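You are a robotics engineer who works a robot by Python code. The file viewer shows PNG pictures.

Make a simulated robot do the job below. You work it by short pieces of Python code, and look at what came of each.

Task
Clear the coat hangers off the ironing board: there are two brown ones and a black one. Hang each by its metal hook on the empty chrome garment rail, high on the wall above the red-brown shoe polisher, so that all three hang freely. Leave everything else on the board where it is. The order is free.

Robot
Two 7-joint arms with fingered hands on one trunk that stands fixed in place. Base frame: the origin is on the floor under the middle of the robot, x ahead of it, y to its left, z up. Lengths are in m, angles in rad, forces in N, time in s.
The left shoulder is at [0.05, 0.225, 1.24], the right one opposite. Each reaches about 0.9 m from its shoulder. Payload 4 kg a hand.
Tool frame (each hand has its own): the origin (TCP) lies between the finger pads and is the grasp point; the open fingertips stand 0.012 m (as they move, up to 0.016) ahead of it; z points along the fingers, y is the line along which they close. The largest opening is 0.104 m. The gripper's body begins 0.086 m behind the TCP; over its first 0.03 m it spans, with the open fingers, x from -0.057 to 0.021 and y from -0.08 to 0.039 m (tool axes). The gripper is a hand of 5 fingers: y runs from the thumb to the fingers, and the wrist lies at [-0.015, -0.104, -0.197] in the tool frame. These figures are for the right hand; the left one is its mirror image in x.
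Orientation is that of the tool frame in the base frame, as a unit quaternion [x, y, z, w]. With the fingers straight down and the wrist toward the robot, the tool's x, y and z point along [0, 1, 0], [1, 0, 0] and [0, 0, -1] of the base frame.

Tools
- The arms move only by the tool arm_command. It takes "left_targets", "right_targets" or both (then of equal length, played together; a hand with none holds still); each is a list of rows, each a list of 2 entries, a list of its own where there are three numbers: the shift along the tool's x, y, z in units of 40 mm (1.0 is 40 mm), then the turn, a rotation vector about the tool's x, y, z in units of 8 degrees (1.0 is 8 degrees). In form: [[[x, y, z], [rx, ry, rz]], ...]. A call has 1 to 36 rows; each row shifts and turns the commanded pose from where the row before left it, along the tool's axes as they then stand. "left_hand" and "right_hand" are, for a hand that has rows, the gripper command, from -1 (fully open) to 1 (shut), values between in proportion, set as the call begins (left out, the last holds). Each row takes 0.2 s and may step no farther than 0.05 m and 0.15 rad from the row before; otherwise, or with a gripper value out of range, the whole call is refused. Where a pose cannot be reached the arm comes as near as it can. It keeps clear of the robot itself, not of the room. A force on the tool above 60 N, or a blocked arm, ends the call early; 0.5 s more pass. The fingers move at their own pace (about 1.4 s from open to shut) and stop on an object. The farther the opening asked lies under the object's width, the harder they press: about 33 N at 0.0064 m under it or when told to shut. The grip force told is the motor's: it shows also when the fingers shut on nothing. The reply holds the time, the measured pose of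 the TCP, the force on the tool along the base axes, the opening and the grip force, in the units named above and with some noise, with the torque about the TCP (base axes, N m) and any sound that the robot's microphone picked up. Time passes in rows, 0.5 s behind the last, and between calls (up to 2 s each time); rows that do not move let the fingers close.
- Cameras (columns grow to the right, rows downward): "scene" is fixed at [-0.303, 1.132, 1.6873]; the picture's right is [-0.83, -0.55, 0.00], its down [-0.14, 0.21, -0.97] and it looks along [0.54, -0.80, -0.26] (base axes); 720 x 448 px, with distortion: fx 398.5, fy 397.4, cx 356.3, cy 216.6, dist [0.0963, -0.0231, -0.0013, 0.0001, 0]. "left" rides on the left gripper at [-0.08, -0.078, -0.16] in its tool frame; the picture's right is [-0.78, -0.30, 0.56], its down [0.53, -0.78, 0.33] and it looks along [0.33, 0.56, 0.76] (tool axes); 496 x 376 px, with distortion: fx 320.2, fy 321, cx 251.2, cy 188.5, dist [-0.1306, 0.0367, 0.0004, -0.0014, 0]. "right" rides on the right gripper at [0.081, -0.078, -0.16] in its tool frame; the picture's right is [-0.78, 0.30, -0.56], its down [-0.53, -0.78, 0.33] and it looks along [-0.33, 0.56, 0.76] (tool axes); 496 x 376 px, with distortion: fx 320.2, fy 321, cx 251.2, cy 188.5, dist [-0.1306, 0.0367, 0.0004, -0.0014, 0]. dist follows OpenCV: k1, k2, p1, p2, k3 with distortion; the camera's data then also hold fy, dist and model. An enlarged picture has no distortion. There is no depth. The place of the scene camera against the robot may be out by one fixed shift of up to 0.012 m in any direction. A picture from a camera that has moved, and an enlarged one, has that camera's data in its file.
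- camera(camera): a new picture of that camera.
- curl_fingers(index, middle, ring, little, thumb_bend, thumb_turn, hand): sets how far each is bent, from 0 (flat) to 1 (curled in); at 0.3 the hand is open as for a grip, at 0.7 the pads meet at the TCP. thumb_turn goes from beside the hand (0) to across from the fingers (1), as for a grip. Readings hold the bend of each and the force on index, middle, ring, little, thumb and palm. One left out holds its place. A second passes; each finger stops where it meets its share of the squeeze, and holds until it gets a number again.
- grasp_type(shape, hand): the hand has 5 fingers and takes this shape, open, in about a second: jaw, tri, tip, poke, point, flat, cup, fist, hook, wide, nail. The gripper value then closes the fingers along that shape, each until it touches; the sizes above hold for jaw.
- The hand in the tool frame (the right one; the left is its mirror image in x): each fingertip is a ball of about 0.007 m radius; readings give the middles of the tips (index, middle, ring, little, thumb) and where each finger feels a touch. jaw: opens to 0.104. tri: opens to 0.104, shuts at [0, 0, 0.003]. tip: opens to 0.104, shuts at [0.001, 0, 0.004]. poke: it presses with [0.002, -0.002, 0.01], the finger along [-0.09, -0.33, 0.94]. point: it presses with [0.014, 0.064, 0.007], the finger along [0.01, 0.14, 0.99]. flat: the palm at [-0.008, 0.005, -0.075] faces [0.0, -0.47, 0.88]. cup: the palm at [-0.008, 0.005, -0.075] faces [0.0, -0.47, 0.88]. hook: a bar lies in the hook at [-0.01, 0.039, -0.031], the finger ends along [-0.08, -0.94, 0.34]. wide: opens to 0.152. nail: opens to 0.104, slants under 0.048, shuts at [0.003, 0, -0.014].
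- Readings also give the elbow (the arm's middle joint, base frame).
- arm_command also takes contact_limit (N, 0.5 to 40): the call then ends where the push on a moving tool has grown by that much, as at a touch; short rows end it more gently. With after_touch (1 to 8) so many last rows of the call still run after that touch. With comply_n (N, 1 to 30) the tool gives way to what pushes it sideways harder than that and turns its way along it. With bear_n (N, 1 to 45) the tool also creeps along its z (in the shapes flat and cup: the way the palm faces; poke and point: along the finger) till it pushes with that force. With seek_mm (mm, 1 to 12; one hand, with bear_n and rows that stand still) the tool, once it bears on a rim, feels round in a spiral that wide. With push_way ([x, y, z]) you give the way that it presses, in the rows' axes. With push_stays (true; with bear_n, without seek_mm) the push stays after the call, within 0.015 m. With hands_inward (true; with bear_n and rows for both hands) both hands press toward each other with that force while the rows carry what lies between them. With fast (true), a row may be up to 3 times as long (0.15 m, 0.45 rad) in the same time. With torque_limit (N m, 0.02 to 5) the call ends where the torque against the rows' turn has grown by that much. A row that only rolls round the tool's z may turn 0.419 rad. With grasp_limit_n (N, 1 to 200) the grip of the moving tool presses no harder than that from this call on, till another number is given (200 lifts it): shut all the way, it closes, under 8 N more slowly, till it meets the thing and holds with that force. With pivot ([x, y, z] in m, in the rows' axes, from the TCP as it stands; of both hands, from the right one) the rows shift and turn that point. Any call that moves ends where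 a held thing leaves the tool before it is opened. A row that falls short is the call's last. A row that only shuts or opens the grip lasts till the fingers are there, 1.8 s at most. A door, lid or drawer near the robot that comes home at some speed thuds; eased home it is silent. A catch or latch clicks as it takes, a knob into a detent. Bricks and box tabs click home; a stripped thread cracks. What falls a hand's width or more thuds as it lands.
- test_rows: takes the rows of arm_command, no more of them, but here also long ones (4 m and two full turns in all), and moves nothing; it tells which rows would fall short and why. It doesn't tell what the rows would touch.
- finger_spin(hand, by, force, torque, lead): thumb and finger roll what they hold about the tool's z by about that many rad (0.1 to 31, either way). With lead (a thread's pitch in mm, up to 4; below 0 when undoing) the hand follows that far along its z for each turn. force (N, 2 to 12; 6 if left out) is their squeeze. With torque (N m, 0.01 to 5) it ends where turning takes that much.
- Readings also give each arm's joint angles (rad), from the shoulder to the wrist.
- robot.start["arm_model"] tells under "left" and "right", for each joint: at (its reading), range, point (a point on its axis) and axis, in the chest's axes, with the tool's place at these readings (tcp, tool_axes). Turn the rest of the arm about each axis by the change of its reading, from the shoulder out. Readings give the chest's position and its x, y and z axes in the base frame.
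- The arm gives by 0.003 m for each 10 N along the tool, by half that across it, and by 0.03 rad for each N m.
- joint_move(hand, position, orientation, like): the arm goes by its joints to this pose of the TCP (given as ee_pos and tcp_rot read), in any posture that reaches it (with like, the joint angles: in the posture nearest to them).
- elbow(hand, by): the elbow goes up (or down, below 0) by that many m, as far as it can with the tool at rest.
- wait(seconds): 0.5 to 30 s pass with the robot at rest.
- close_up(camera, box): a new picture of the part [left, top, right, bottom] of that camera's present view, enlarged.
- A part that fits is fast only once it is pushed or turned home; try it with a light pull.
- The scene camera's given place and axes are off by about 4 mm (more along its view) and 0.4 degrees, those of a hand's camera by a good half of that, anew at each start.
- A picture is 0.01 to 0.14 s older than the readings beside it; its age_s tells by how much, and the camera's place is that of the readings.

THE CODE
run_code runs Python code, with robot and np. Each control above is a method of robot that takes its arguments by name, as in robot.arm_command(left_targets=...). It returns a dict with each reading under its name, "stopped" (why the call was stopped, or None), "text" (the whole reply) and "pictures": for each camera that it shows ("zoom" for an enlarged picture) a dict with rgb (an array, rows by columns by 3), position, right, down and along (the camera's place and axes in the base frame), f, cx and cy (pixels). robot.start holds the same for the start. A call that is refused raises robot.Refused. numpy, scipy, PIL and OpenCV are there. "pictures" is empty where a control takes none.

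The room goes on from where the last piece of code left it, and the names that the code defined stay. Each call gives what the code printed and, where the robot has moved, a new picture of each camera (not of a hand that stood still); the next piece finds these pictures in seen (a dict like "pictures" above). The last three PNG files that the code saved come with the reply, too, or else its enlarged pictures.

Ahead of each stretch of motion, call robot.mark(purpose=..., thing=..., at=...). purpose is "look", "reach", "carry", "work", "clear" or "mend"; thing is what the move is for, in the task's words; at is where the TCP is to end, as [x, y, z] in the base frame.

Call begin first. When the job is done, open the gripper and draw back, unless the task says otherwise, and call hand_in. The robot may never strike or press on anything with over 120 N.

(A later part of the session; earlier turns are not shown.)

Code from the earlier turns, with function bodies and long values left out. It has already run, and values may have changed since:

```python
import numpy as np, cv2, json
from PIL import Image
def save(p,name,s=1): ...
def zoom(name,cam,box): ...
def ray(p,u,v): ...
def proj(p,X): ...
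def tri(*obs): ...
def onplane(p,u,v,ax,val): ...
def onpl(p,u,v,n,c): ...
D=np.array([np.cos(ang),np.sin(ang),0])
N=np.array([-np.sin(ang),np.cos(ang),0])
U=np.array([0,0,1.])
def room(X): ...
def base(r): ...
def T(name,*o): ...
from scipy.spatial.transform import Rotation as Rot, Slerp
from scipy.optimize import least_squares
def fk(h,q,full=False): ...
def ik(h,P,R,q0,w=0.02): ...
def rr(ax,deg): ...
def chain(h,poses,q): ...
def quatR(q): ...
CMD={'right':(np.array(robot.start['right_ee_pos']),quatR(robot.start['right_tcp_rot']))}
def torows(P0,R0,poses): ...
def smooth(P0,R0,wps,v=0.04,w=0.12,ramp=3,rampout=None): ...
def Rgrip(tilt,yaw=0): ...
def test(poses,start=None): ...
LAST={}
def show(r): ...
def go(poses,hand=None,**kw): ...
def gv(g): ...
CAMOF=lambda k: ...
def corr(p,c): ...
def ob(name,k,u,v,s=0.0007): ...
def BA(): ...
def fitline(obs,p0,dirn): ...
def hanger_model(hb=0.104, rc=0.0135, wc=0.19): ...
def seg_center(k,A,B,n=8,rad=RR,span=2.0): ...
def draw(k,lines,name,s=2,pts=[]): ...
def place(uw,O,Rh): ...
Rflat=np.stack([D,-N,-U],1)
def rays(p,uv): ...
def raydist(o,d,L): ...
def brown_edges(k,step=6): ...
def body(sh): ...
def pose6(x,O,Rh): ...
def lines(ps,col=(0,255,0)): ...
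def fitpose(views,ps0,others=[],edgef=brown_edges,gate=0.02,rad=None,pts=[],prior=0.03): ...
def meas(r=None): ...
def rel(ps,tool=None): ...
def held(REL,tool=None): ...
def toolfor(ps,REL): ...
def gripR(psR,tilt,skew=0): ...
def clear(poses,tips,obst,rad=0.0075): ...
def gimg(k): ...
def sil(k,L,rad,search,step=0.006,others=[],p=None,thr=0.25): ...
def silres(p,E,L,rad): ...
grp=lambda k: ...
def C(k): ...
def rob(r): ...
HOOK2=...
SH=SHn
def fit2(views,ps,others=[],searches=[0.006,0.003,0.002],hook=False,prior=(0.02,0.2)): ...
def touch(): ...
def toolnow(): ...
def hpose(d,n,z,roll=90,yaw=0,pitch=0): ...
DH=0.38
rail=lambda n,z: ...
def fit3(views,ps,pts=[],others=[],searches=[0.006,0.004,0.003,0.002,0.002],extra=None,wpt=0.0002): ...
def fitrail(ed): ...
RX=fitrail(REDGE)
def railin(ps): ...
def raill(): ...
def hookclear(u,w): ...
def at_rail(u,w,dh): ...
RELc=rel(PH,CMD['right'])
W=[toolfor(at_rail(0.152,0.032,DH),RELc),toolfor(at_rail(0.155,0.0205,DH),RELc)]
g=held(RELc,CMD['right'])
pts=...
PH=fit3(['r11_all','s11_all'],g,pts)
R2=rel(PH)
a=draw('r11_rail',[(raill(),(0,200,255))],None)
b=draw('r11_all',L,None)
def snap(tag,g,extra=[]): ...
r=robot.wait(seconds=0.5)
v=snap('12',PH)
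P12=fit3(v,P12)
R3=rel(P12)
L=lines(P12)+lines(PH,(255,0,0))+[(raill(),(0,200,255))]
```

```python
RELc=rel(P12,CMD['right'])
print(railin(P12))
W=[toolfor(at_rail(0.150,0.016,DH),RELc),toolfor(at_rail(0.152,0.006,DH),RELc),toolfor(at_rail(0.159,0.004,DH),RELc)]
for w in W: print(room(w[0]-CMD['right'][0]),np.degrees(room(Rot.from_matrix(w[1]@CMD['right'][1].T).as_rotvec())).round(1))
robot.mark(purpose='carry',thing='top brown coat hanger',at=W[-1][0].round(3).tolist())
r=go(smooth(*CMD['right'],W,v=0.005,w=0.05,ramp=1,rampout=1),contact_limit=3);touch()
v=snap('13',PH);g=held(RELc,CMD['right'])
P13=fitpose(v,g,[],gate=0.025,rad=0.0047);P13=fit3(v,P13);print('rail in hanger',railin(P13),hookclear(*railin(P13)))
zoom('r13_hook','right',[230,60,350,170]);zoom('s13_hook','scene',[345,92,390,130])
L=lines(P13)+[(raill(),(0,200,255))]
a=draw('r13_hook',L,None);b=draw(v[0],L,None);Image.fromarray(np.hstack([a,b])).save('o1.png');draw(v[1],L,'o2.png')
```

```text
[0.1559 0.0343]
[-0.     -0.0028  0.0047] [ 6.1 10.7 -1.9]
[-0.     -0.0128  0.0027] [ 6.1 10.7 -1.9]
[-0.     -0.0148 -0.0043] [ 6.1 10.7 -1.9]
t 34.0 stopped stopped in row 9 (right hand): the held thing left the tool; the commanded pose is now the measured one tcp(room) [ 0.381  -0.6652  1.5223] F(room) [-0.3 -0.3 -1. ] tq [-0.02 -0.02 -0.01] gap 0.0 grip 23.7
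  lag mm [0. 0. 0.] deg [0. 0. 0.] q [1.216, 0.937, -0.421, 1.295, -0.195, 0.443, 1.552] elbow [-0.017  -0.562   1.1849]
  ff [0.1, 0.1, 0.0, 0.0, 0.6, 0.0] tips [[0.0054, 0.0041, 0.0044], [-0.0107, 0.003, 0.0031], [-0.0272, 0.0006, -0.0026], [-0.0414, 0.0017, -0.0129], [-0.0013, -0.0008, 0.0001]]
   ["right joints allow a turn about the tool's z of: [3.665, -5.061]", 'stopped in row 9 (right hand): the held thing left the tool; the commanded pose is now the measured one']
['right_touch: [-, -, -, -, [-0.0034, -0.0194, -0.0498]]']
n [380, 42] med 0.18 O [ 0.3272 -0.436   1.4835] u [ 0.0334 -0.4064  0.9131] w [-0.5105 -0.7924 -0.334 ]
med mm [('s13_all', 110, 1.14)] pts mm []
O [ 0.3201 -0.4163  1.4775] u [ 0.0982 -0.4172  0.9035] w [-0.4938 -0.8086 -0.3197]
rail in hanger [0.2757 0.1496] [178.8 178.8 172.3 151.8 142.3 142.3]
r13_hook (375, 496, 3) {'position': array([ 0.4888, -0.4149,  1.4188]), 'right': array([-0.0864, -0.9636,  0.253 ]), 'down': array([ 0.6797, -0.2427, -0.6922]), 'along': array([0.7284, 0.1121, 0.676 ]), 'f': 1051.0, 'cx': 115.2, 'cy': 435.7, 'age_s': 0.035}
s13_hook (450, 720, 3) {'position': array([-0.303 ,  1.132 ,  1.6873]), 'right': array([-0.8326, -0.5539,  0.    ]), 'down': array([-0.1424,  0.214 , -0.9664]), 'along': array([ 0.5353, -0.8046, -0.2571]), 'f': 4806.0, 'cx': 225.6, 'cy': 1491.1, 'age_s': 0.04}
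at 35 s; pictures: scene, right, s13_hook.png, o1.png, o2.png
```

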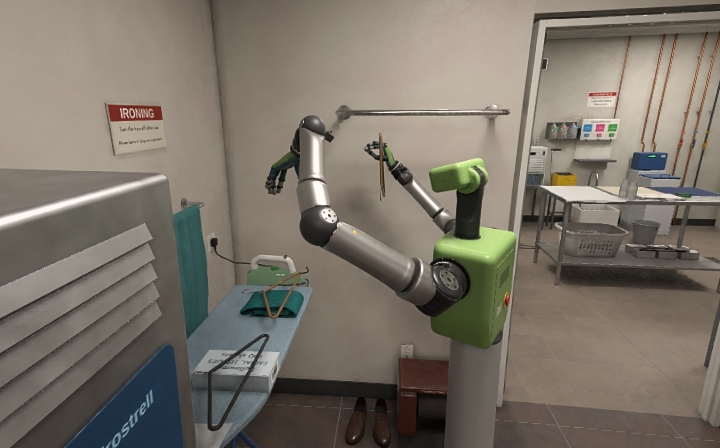

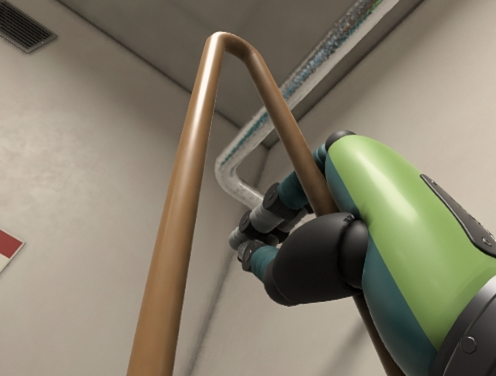

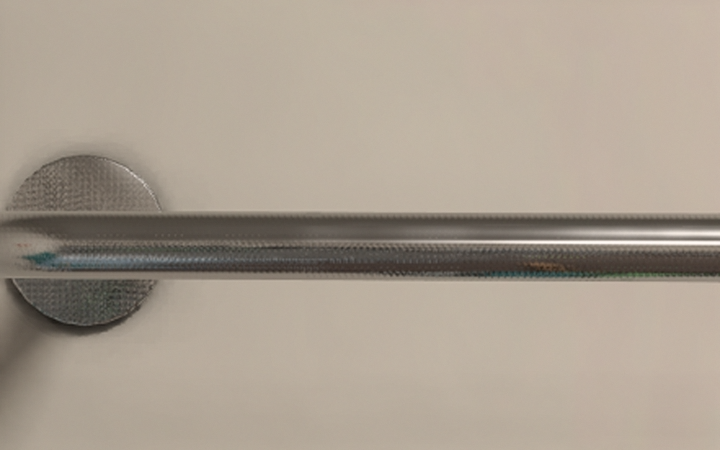

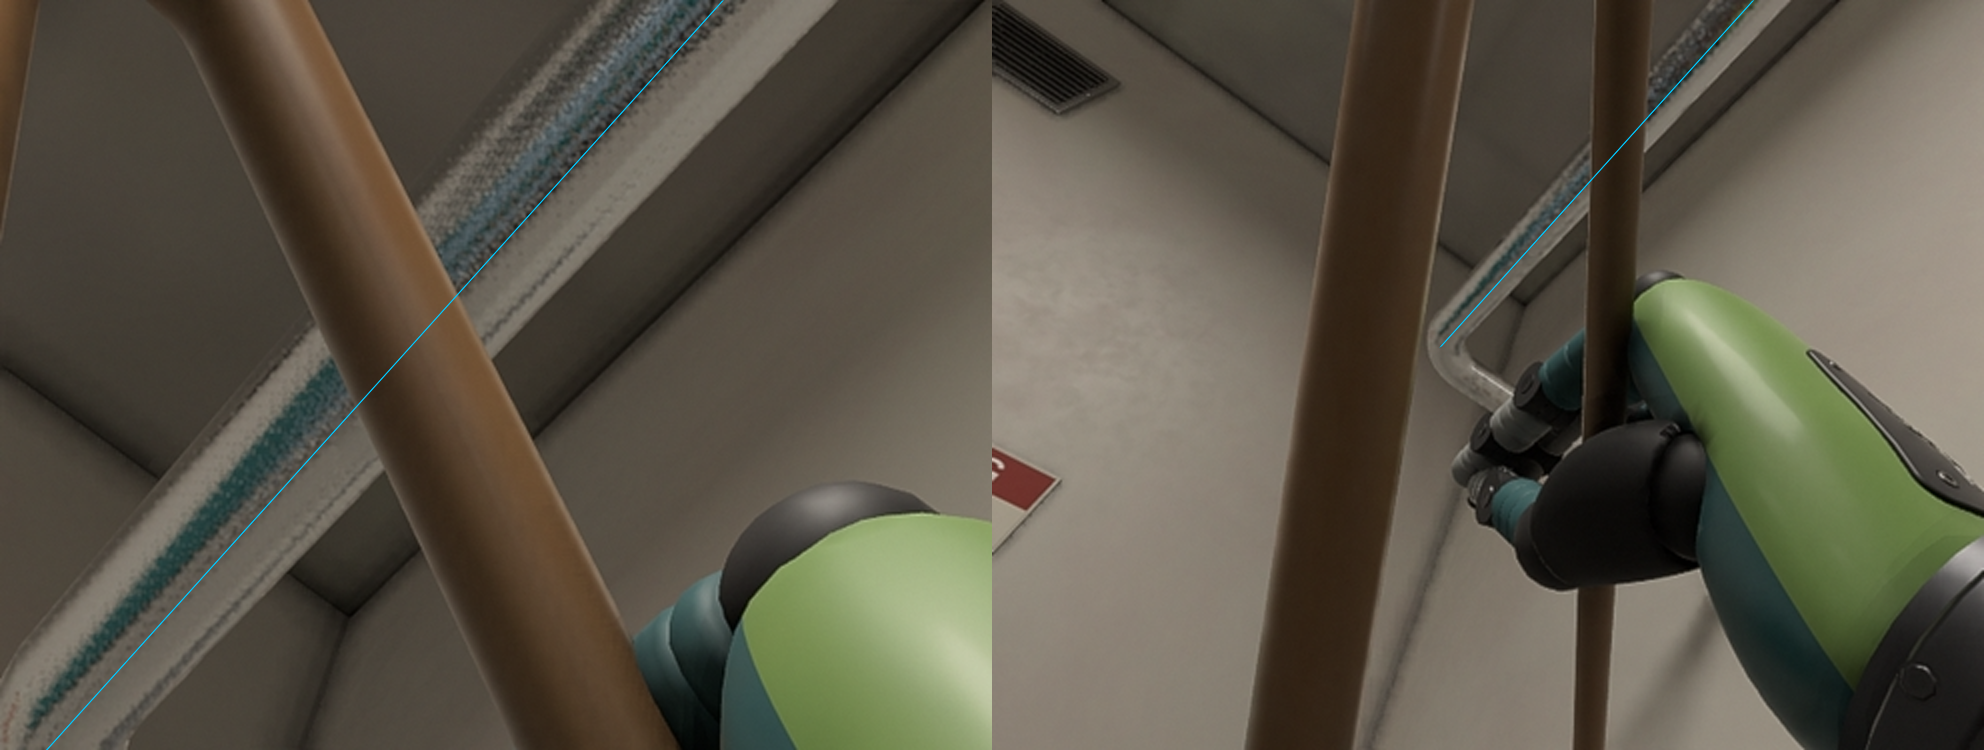

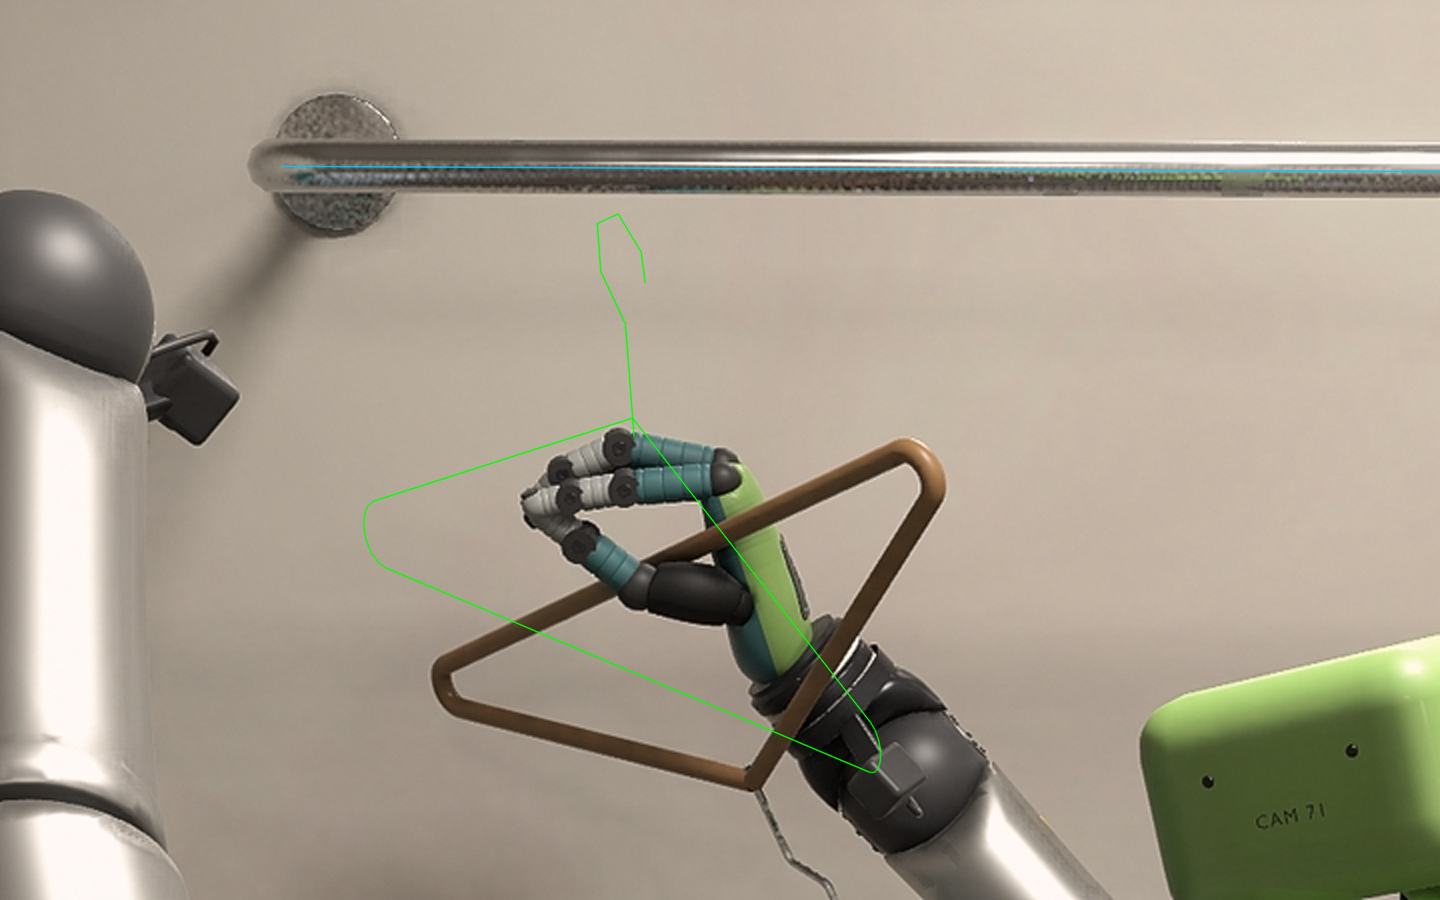

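```python
zoom('r14_all','right',[0,0,496,376]);zoom('s14_all','scene',[325,115,445,210])
best=None
P,R=meas()
g=hpose(0.33,-0.655,1.50,-90,0,0)
for pitch in (-20,0,20):
    g=(base([0.33,-0.65,1.495]),rr(D,pitch)@rr(N,90)@Rflat)
    q=fitpose(['r14_all','s14_all'],g,[],gate=0.05,rad=0.0047,prior=0.1)
P14=fit3(['r14_all','s14_all'],q)
L=lines(P14);draw('r14_all',L,'o1.png');draw('s14_all',L,'o2.png')
R4=rel(P14);print(R4[0].round(4),R4[1].round(3));print('tool',room(P),room(R[:,0]),room(R[:,1]),room(R[:,2]))
```

```text
r14_all (375, 496, 3) {'position': array([ 0.4888, -0.4149,  1.4188]), 'right': array([-0.0864, -0.9636,  0.253 ]), 'down': array([ 0.6797, -0.2427, -0.6922]), 'along': array([0.7284, 0.1121, 0.676 ]), 'f': 286.8, 'cx': 250.0, 'cy': 188.3, 'age_s': 0.035}
s14_all (450, 720, 3) {'position': array([-0.303 ,  1.132 ,  1.6873]), 'right': array([-0.8326, -0.5539,  0.    ]), 'down': array([-0.1424,  0.214 , -0.9664]), 'along': array([ 0.5353, -0.8046, -0.2571]), 'f': 1896.8, 'cx': 224.3, 'cy': 481.2, 'age_s': 0.04}
n [393, 91] med 0.57 O [ 0.2206 -0.5932  1.414 ] u [ 0.662  -0.4084 -0.6284] w [ 0.4298 -0.48    0.7648]
n [393, 91] med 0.33 O [ 0.2504 -0.6614  1.4467] u [ 0.5372 -0.268  -0.7998] w [ 0.2676 -0.8451  0.4629]
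n [266, 96] med 0.82 O [ 0.2513 -0.712   1.4138] u [ 0.5038  0.6203 -0.6012] w [-0.2545 -0.5585 -0.7895]
med mm [('r14_all', 90, 0.32), ('s14_all', 152, 0.62)] pts mm []
O [ 0.2559 -0.7149  1.4155] u [ 0.4546  0.6481 -0.611 ] w [-0.2447 -0.5687 -0.7853]
[-0.0351 -0.089  -0.1427] [[ 0.646 -0.508  0.57 ]
 [-0.644 -0.763  0.05 ]
 [ 0.409 -0.4   -0.82 ]]
tool [ 0.381  -0.6652  1.5223] [-0.0702  0.9961 -0.0526] [-0.1491  0.0416  0.9879] [0.9863 0.0772 0.1456]
at 35 s; pictures: s14_all.png, o1.png, o2.png
```

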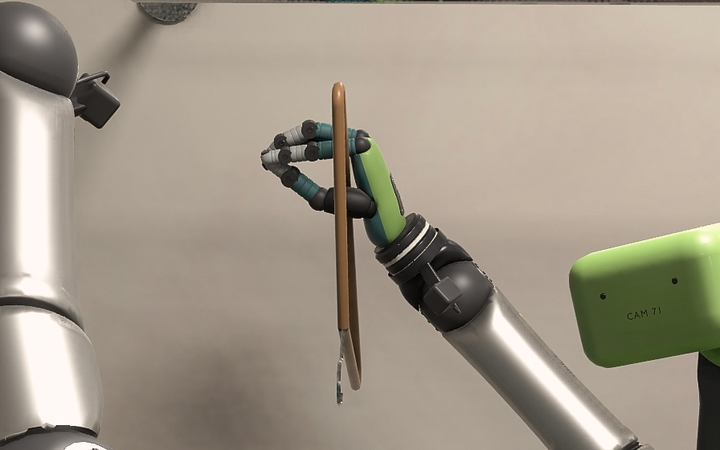

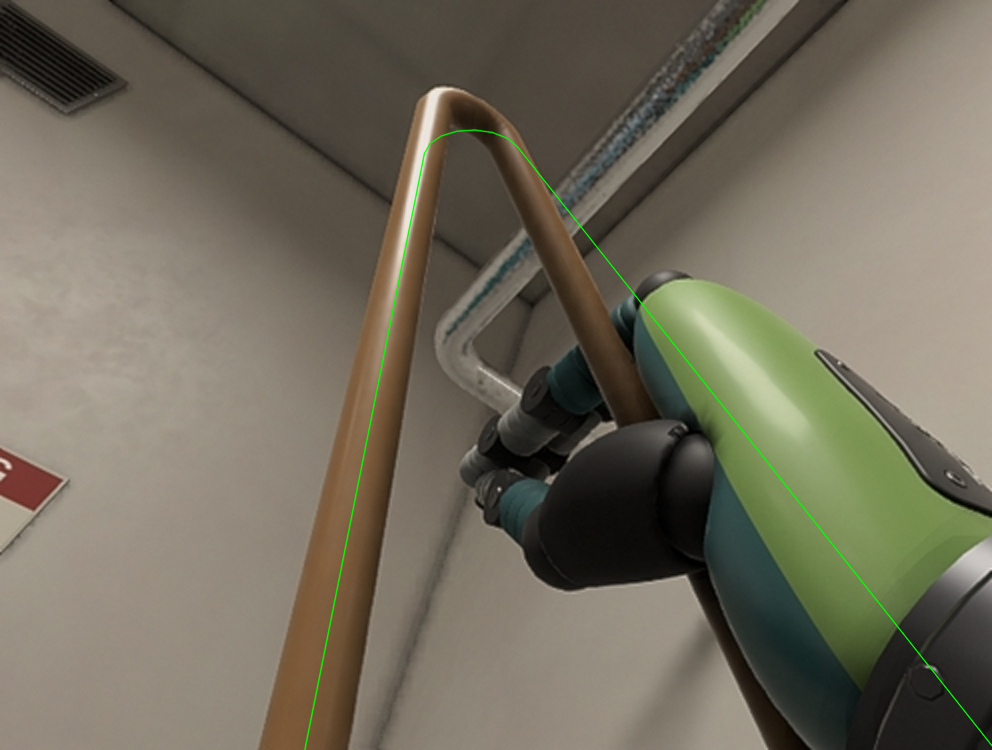

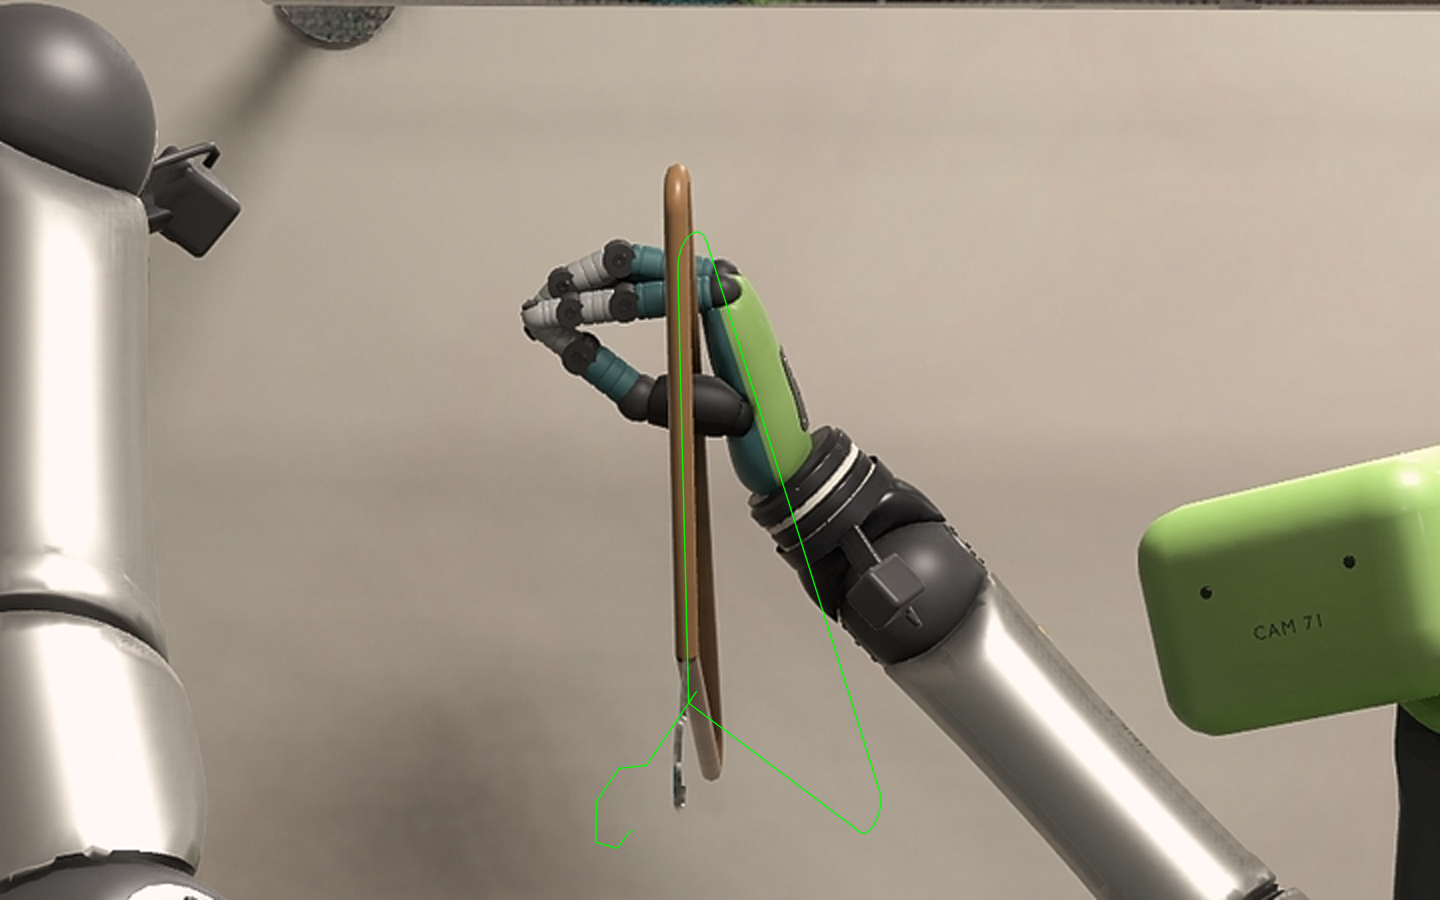

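```python
def fitpts(ps,pts):
    """pts: (picture,(u,w) on hanger, px, py)"""
    def f(x):
        q=pose6(x,*ps);out=[]
        for k,uw,u,v in pts:
            p=C(k);X=place(np.array([uw]),*q)[0];out.append((proj(p,X)[0]-[u,v])*((X-p['position'])@p['along'])/p['f']/0.002)
        return np.r_[np.concatenate(out),x[:3]/0.2,x[3:]/1.0]
    s=least_squares(f,np.zeros(6));q=pose6(s.x,*ps);print(s.fun[:-6].round(1),room(q[0]),room(q[1][:,0]),room(q[1][:,1]));return q
g=(base([0.31,-0.70,1.45]),rr(D,45)@rr(N,90)@Rflat)
q=fitpts(g,[('r14_all',(0.015,-0.2032),228,52),('s14_all',(0.015,-0.2032),339,88),('s14_all',(0.113,0),343,334),('s14_all',(0.015,0.2032),355,385),('s14_all',(0.2,0.005),340,402)])
q=fitpose(['r14_all','s14_all'],q,[],gate=0.012,rad=0.0047)
P14=fit3(['r14_all','s14_all'],q)
L=lines(P14);draw('r14_all',L,'o1.png');draw('s14_all',L,'o2.png')
R4=rel(P14);print(R4[0].round(4),R4[1].round(3))
w=(0.0-R4[0][0])/R4[1][0,1];print('w at x=0',w,R4[0]+w*R4[1][:,1])
```

```text
[ 0.2 -0.5 -0.5  2.2  0.1 -3.  -0.   0.8 -0.1  0.1] [ 0.3069 -0.7229  1.44  ] [ 0.0106  0.7864 -0.6177] [-0.044  -0.6168 -0.7859]
n [235, 112] med 0.46 O [ 0.3067 -0.7239  1.4399] u [ 0.017  0.778 -0.628] w [-0.0456 -0.6268 -0.7778]
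med mm [('r14_all', 119, 0.33), ('s14_all', 283, 0.43)] pts mm []
O [ 0.3068 -0.724   1.4406] u [ 0.0085  0.7763 -0.6303] w [-0.0477 -0.6293 -0.7757]
[-0.049  -0.0721 -0.0895] [[ 0.806 -0.583  0.105]
 [-0.592 -0.785  0.182]
 [-0.023 -0.209 -0.978]]
w at x=0 -0.08413553847667107 [-6.93889390e-18 -6.00593517e-03 -7.19810008e-02]
at 35 s; pictures: o1.png, o2.png
```

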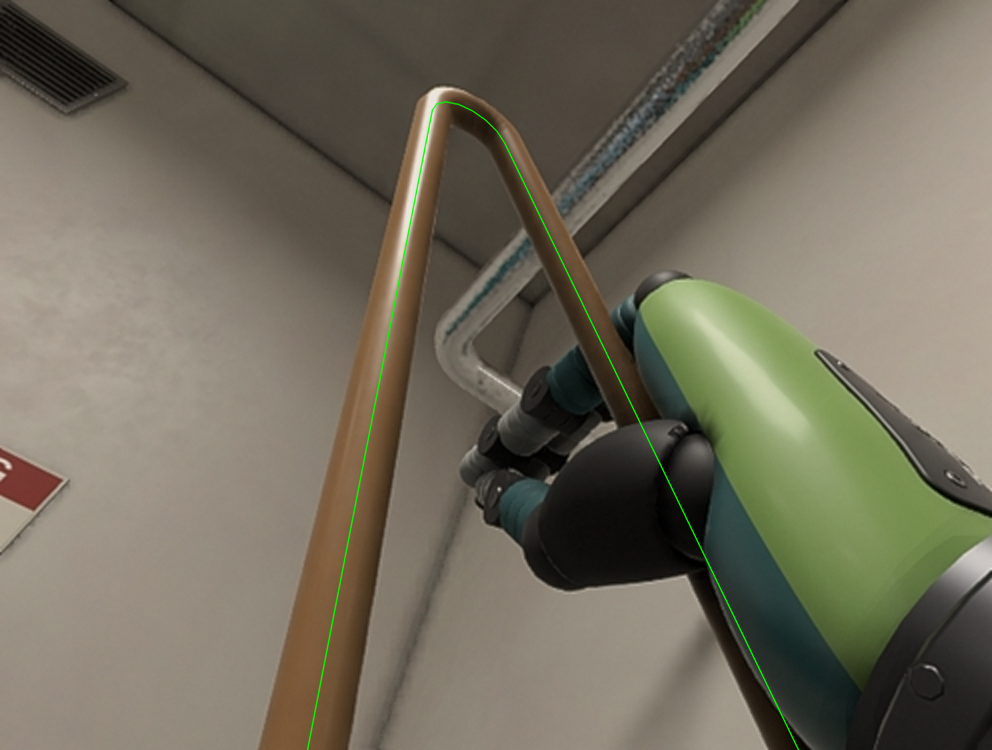

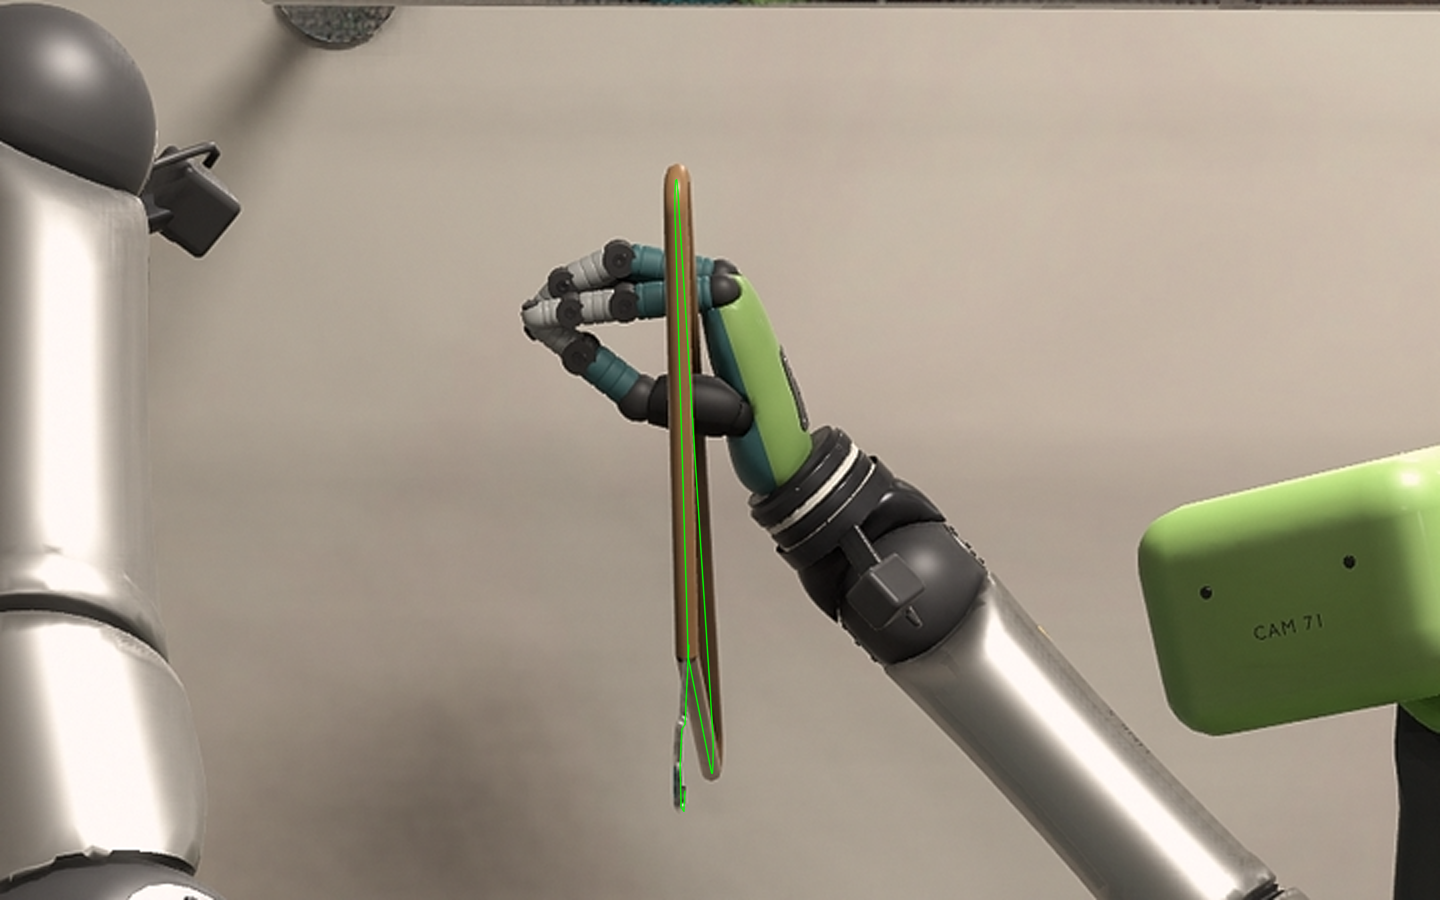

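```python
CMD['left']=(np.array(LAST['r']['left_ee_pos']),quatR(LAST['r']['left_tcp_rot']))
RW=rel(P14)      # wedged pose in the right hand
X_,Y_=np.array([1.,0,0]),np.array([0,1.,0])
CAV=np.array([0,0.003,-0.053])
def fist(point,xdir,inward,theta,cav=CAV):
    """tool pose with a rod (direction xdir = tool x) in the fist; inward lies at theta from tool y toward z"""
    x=xdir/np.linalg.norm(xdir);m=inward-x*(inward@x);m/=np.linalg.norm(m);k=np.cross(x,m);t=np.radians(theta)
    R=np.stack([x,np.cos(t)*m-np.sin(t)*k,np.sin(t)*m+np.cos(t)*k],1);return point-R@cav,R
B_=body(SH);Eend=B_[1];Apx=np.array([SH[0],0]);e2=(Eend-Apx)/np.linalg.norm(Eend-Apx);print(Eend,e2)
def left_on_shoulder(ps,s0,theta,cav=CAV):
    O,Rh=ps;e=Rh[:,:2]@e2;pt=place((Apx+s0*e2)[None],*ps)[0]
    return fist(pt,-e,-Rh[:,0],theta,cav)
def right_on_bar(ps,w0,theta,cav=CAV):
    O,Rh=ps;return fist(O+w0*Rh[:,1],-Rh[:,1],Rh[:,0],theta,cav)
qRn=np.array(LAST['r']['right_joint angles']);qLn=np.array(LAST['r']['left_joint angles'])
P0,R0=CMD['right']
for psi,thL in [(-29,105),(-45,115),(-15,100)]:
    R1=rr(U,psi)@rr(D,-10)@R0;P1=np.array([0.66,-0.05,1.30])
    H=held(RW,(P1,R1));PL,RL=left_on_shoulder(H,0.078,thL);P2,R2=right_on_bar(H,0.0,70)
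    print('psi',psi,'left',PL.round(3),'axis',(RL@[0,.6,.8]).round(2),'x',RL[:,0].round(2),'right2',P2.round(3),(R2@[0,.6,.8]).round(2))
    q=chain('right',[('R1',P1,R1),('R2',P2,R2),('mid',base([0.45,-0.45,1.3]),Slerp([0,1],Rot.from_matrix([R2,right_on_bar(hpose(0.3,-0.58,1.53),0,70)[1]]))(0.5).as_matrix()),('hang',)+right_on_bar(hpose(0.3,-0.58,1.53),0,70)],qRn)
    chain('left',[('pre',PL-0.12*RL[:,2],RL),('L1',PL,RL)],qLn)
    rt=robot.test_rows(right_targets=torows(P0,R0,[(P1,R1),(P1,R1)]),left_targets=torows(*CMD['left'],[(PL-0.14*RL[:,2],RL),(PL,RL)]));print(rt['text'])
```

```text
[ 0.02434854 -0.19581014] [-0.41270679 -0.91086393]
psi -29 left [ 0.599 -0.063  1.237] axis [ 0.77 -0.6   0.24] x [-0.04 -0.42 -0.91] right2 [ 0.565 -0.089  1.193] [ 0.3   0.61 -0.73]
   R1 [ 0.59  0.01 -0.36  1.81 -1.23 -0.16  1.06] err 0.0 0.001 elbow [ 0.12 -0.32  0.96] wrist [ 0.37 -0.33  1.18]
   R2 [ 1.18  0.57 -0.61  1.64  1.43 -1.57  1.01] err 0.0 0.0 elbow [ 0.1  -0.52  1.14] wrist [ 0.35 -0.47  1.35]
   mid [ 0.54  0.51 -0.17  2.07  0.36 -0.45  0.98] err 0.0 0.0 elbow [ 0.01 -0.45  0.99] wrist [ 0.24 -0.45  1.22]
   hang [1.16 0.17 0.15 1.27 0.16 0.94 0.62] err 0.0 0.0 elbow [ 0.19 -0.43  1.12] wrist [ 0.35 -0.6   1.36]
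   pre [ 0.37  0.38 -0.4   2.01 -2.44  0.35 -1.3 ] err 0.0 0.0 elbow [0.33 0.22 0.94] wrist [ 0.46 -0.04  1.11]
   L1 [ 0.47 -0.12 -0.32  1.88 -2.59  0.59 -1.56] err 0.0 0.0 elbow [0.28 0.05 0.94] wrist [ 0.44 -0.14  1.16]
every row is in reach
left fingertips at the last pose, as now bent (base frame): [[0.657, -0.053, 1.236], [0.657, -0.061, 1.221], [0.656, -0.064, 1.204], [0.648, -0.054, 1.183], [0.542, -0.077, 1.246]]
right fingertips at the last pose, as now bent (base frame): [[0.662, -0.044, 1.303], [0.662, -0.059, 1.306], [0.66, -0.076, 1.306], [0.649, -0.092, 1.31], [0.659, -0.051, 1.299]]
psi -45 left [ 0.607 -0.046  1.235] axis [ 0.7  -0.69  0.18] x [-0.15 -0.39 -0.91] right2 [ 0.558 -0.061  1.193] [ 0.46  0.51 -0.73]
   R1 [ 0.73  0.14 -0.67  1.78 -1.35 -0.69  1.11] err 0.0 0.0 elbow [ 0.13 -0.37  0.99] wrist [ 0.39 -0.28  1.18]
   R2 [ 1.11  0.49 -0.56  1.83  1.15 -1.64  1.38] err 0.0 0.0 elbow [ 0.11 -0.5   1.12] wrist [ 0.33 -0.41  1.35]
   mid [ 0.55  0.5  -0.27  2.13 -0.18 -0.58  1.49] err 0.0 0.0 elbow [ 0.01 -0.45  0.99] wrist [ 0.24 -0.41  1.22]
   hang [ 1.19  0.03  0.35  1.27 -0.15  0.94  0.8 ] err 0.0 0.0 elbow [ 0.22 -0.4   1.13] wrist [ 0.35 -0.6   1.36]
   pre [ 1.23  0.94 -1.49  1.92 -1.17 -0.36 -1.84] err 0.0 0.001 elbow [0.47 0.31 1.17] wrist [ 0.51 -0.02  1.13]
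   L1 [ 1.52  0.64 -1.71  1.85 -0.72 -0.55 -2.12] err 0.0 0.0 elbow [0.5  0.2  1.22] wrist [ 0.47 -0.12  1.17]
every row is in reach
left fingertips at the last pose, as now bent (base frame): [[0.665, -0.044, 1.231], [0.664, -0.051, 1.216], [0.661, -0.054, 1.199], [0.653, -0.043, 1.179], [0.55, -0.054, 1.249]]
right fingertips at the last pose, as now bent (base frame): [[0.664, -0.045, 1.303], [0.66, -0.059, 1.306], [0.652, -0.076, 1.306], [0.637, -0.087, 1.31], [0.659, -0.051, 1.299]]
psi -15 left [ 0.6   -0.079  1.237] axis [ 0.84 -0.46  0.27] x [ 0.06 -0.41 -0.91] right2 [ 0.577 -0.111  1.193] [ 0.14  0.67 -0.73]
   R1 [ 0.63  0.12 -0.33  1.77 -0.74  0.04  0.85] err 0.0 0.0 elbow [ 0.11 -0.36  0.97] wrist [ 0.37 -0.37  1.18]
   R2 [ 1.34  0.63 -0.83  1.4   1.73 -1.52  0.66] err 0.0 0.0 elbow [ 0.09 -0.53  1.19] wrist [ 0.38 -0.52  1.35]
   mid [ 0.6   0.67 -0.23  2.    0.76 -0.31  0.71] err 0.0 0.0 elbow [-0.02 -0.49  1.02] wrist [ 0.24 -0.48  1.23]
   hang [ 1.15  0.3  -0.04  1.27  0.43  0.98  0.45] err 0.0 0.0 elbow [ 0.16 -0.46  1.12] wrist [ 0.35 -0.6   1.36]
   pre [ 0.21  0.01 -0.26  2.1  -2.65  0.48 -1.55] err 0.0 0.001 elbow [0.23 0.13 0.9 ] wrist [ 0.41 -0.06  1.1 ]
   L1 [ 0.37 -0.35 -0.28  1.88 -2.84  0.55 -1.66] err 0.0001 0.002 elbow [ 0.21 -0.    0.94] wrist [ 0.4  -0.17  1.15]
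left hand would fall short: row 2 (row 2: the arm would meet the robot's body; short by 0.046 m and 0.0 rad; another posture of the arm reaches the last pose)
left fingertips at the last pose, as now bent (base frame): [[0.655, -0.06, 1.239], [0.657, -0.068, 1.224], [0.657, -0.071, 1.206], [0.649, -0.062, 1.185], [0.545, -0.102, 1.244]]
right fingertips at the last pose, as now bent (base frame): [[0.66, -0.043, 1.303], [0.664, -0.058, 1.306], [0.666, -0.075, 1.306], [0.659, -0.093, 1.31], [0.659, -0.051, 1.299]]
at 35 s; pictures: scene
```

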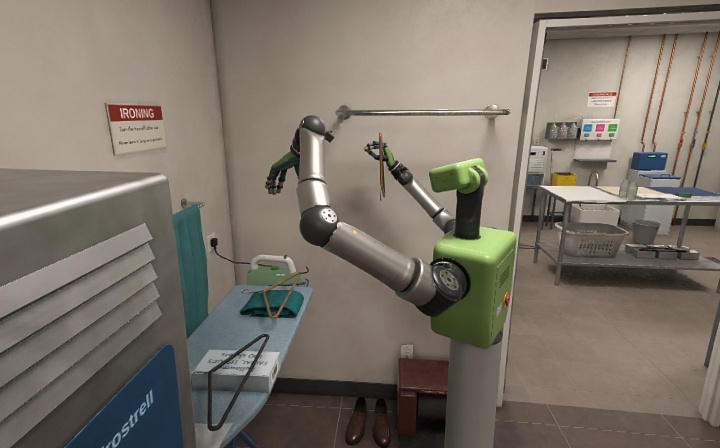

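```python
robot.mark(purpose='mend',thing='top brown coat hanger',at=CMD['left'][0].round(3).tolist())
r=robot.grasp_type(shape='hook',hand='left');LAST['r']=r
print([l for l in r['text'].split('\n') if l.startswith(('left_','time','right_touch','right_finger'))])
zoom('s15_lhand','scene',[250,125,330,205]);zoom('l15_all','left',[0,0,496,376])
zoom('r15_all','right',[0,0,496,376]);zoom('s15_all','scene',[325,115,445,210])
P15=fit3(['r15_all','s15_all'],P14)
L=lines(P15);a=draw('r15_all',L,None);b=draw('l15_all',[],None);Image.fromarray(np.hstack([a,b])).save('o1.png');draw('s15_lhand',[],'o2.png');draw('s15_all',L,'o3.png',1)
```

```text
['time: 36.3', 'left_ee_pos: [0.5382, 0.226, 1.4426]', 'left_tcp_rot: [0.707, 0.707, 0.001, 0.0]', 'left_force: [-1.2, 0.1, -0.5]', 'left_ft_torque: [0.0, -0.01, -0.01]', 'left_finger_gap: 0.0401', 'left_grasp_force: 0.1', 'left_shape: hook', 'left_bend: [0.58, 0.51, 0.54, 0.62, 0.74, 0.15]', 'left_finger forces: [0.0, 0.0, 0.1, 0.1, 0.2, 0.1]', 'left_fingertips: [[-0.008, 0.034, -0.0167], [0.0108, 0.0374, -0.0094], [0.0285, 0.0341, -0.0129], [0.0468, 0.0251, -0.027], [-0.049, 0.0487, -0.042]]', 'left_joint angles: [2.292, 0.677, -1.429, 1.356, -1.553, 1.766, -2.457]', 'left_elbow: [0.2601, 0.4307, 1.4298]', 'right_finger_gap: 0.0', 'right_finger forces: [1.1, 0.1, 0.0, 0.0, 6.8, 0.0]', 'right_fingertips: [[0.0057, 0.0037, 0.0036], [-0.0097, 0.0035, 0.0027], [-0.0268, -0.0017, -0.0006], [-0.0414, 0.0017, -0.0129], [-0.0012, -0.0008, 0.0003]]', 'right_touch: [[0.0101, 0.0153, -0.0569], -, -, -, [0.0046, -0.0238, -0.0668]]']
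s15_lhand (450, 720, 3) {'position': array([-0.303 ,  1.132 ,  1.6873]), 'right': array([-0.8326, -0.5539,  0.    ]), 'down': array([-0.1424,  0.214 , -0.9664]), 'along': array([ 0.5353, -0.8046, -0.2571]), 'f': 2248.6, 'cx': 731.7, 'cy': 515.1, 'age_s': 0.04}
l15_all (375, 496, 3) {'position': array([0.461 , 0.1446, 1.6023]), 'right': array([-0.296 , -0.7768, -0.5558]), 'down': array([-0.7773,  0.534 , -0.3325]), 'along': array([ 0.5551,  0.3336, -0.762 ]), 'f': 286.8, 'cx': 250.0, 'cy': 188.3, 'age_s': 0.02}
r15_all (375, 496, 3) {'position': array([ 0.4888, -0.4148,  1.4189]), 'right': array([-0.0862, -0.9638,  0.2524]), 'down': array([ 0.6799, -0.2422, -0.6921]), 'along': array([0.7282, 0.1119, 0.6762]), 'f': 286.8, 'cx': 250.0, 'cy': 188.3, 'age_s': 0.035}
s15_all (450, 720, 3) {'position': array([-0.303 ,  1.132 ,  1.6873]), 'right': array([-0.8326, -0.5539,  0.    ]), 'down': array([-0.1424,  0.214 , -0.9664]), 'along': array([ 0.5353, -0.8046, -0.2571]), 'f': 1896.8, 'cx': 224.3, 'cy': 481.2, 'age_s': 0.04}
med mm [('r15_all', 63, 1.09), ('s15_all', 171, 0.44)] pts mm []
O [ 0.3058 -0.7337  1.4434] u [-0.004   0.7421 -0.6702] w [-0.0894 -0.6678 -0.7389]
at 36 s; pictures: scene, left, o1.png, o2.png, o3.png
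```

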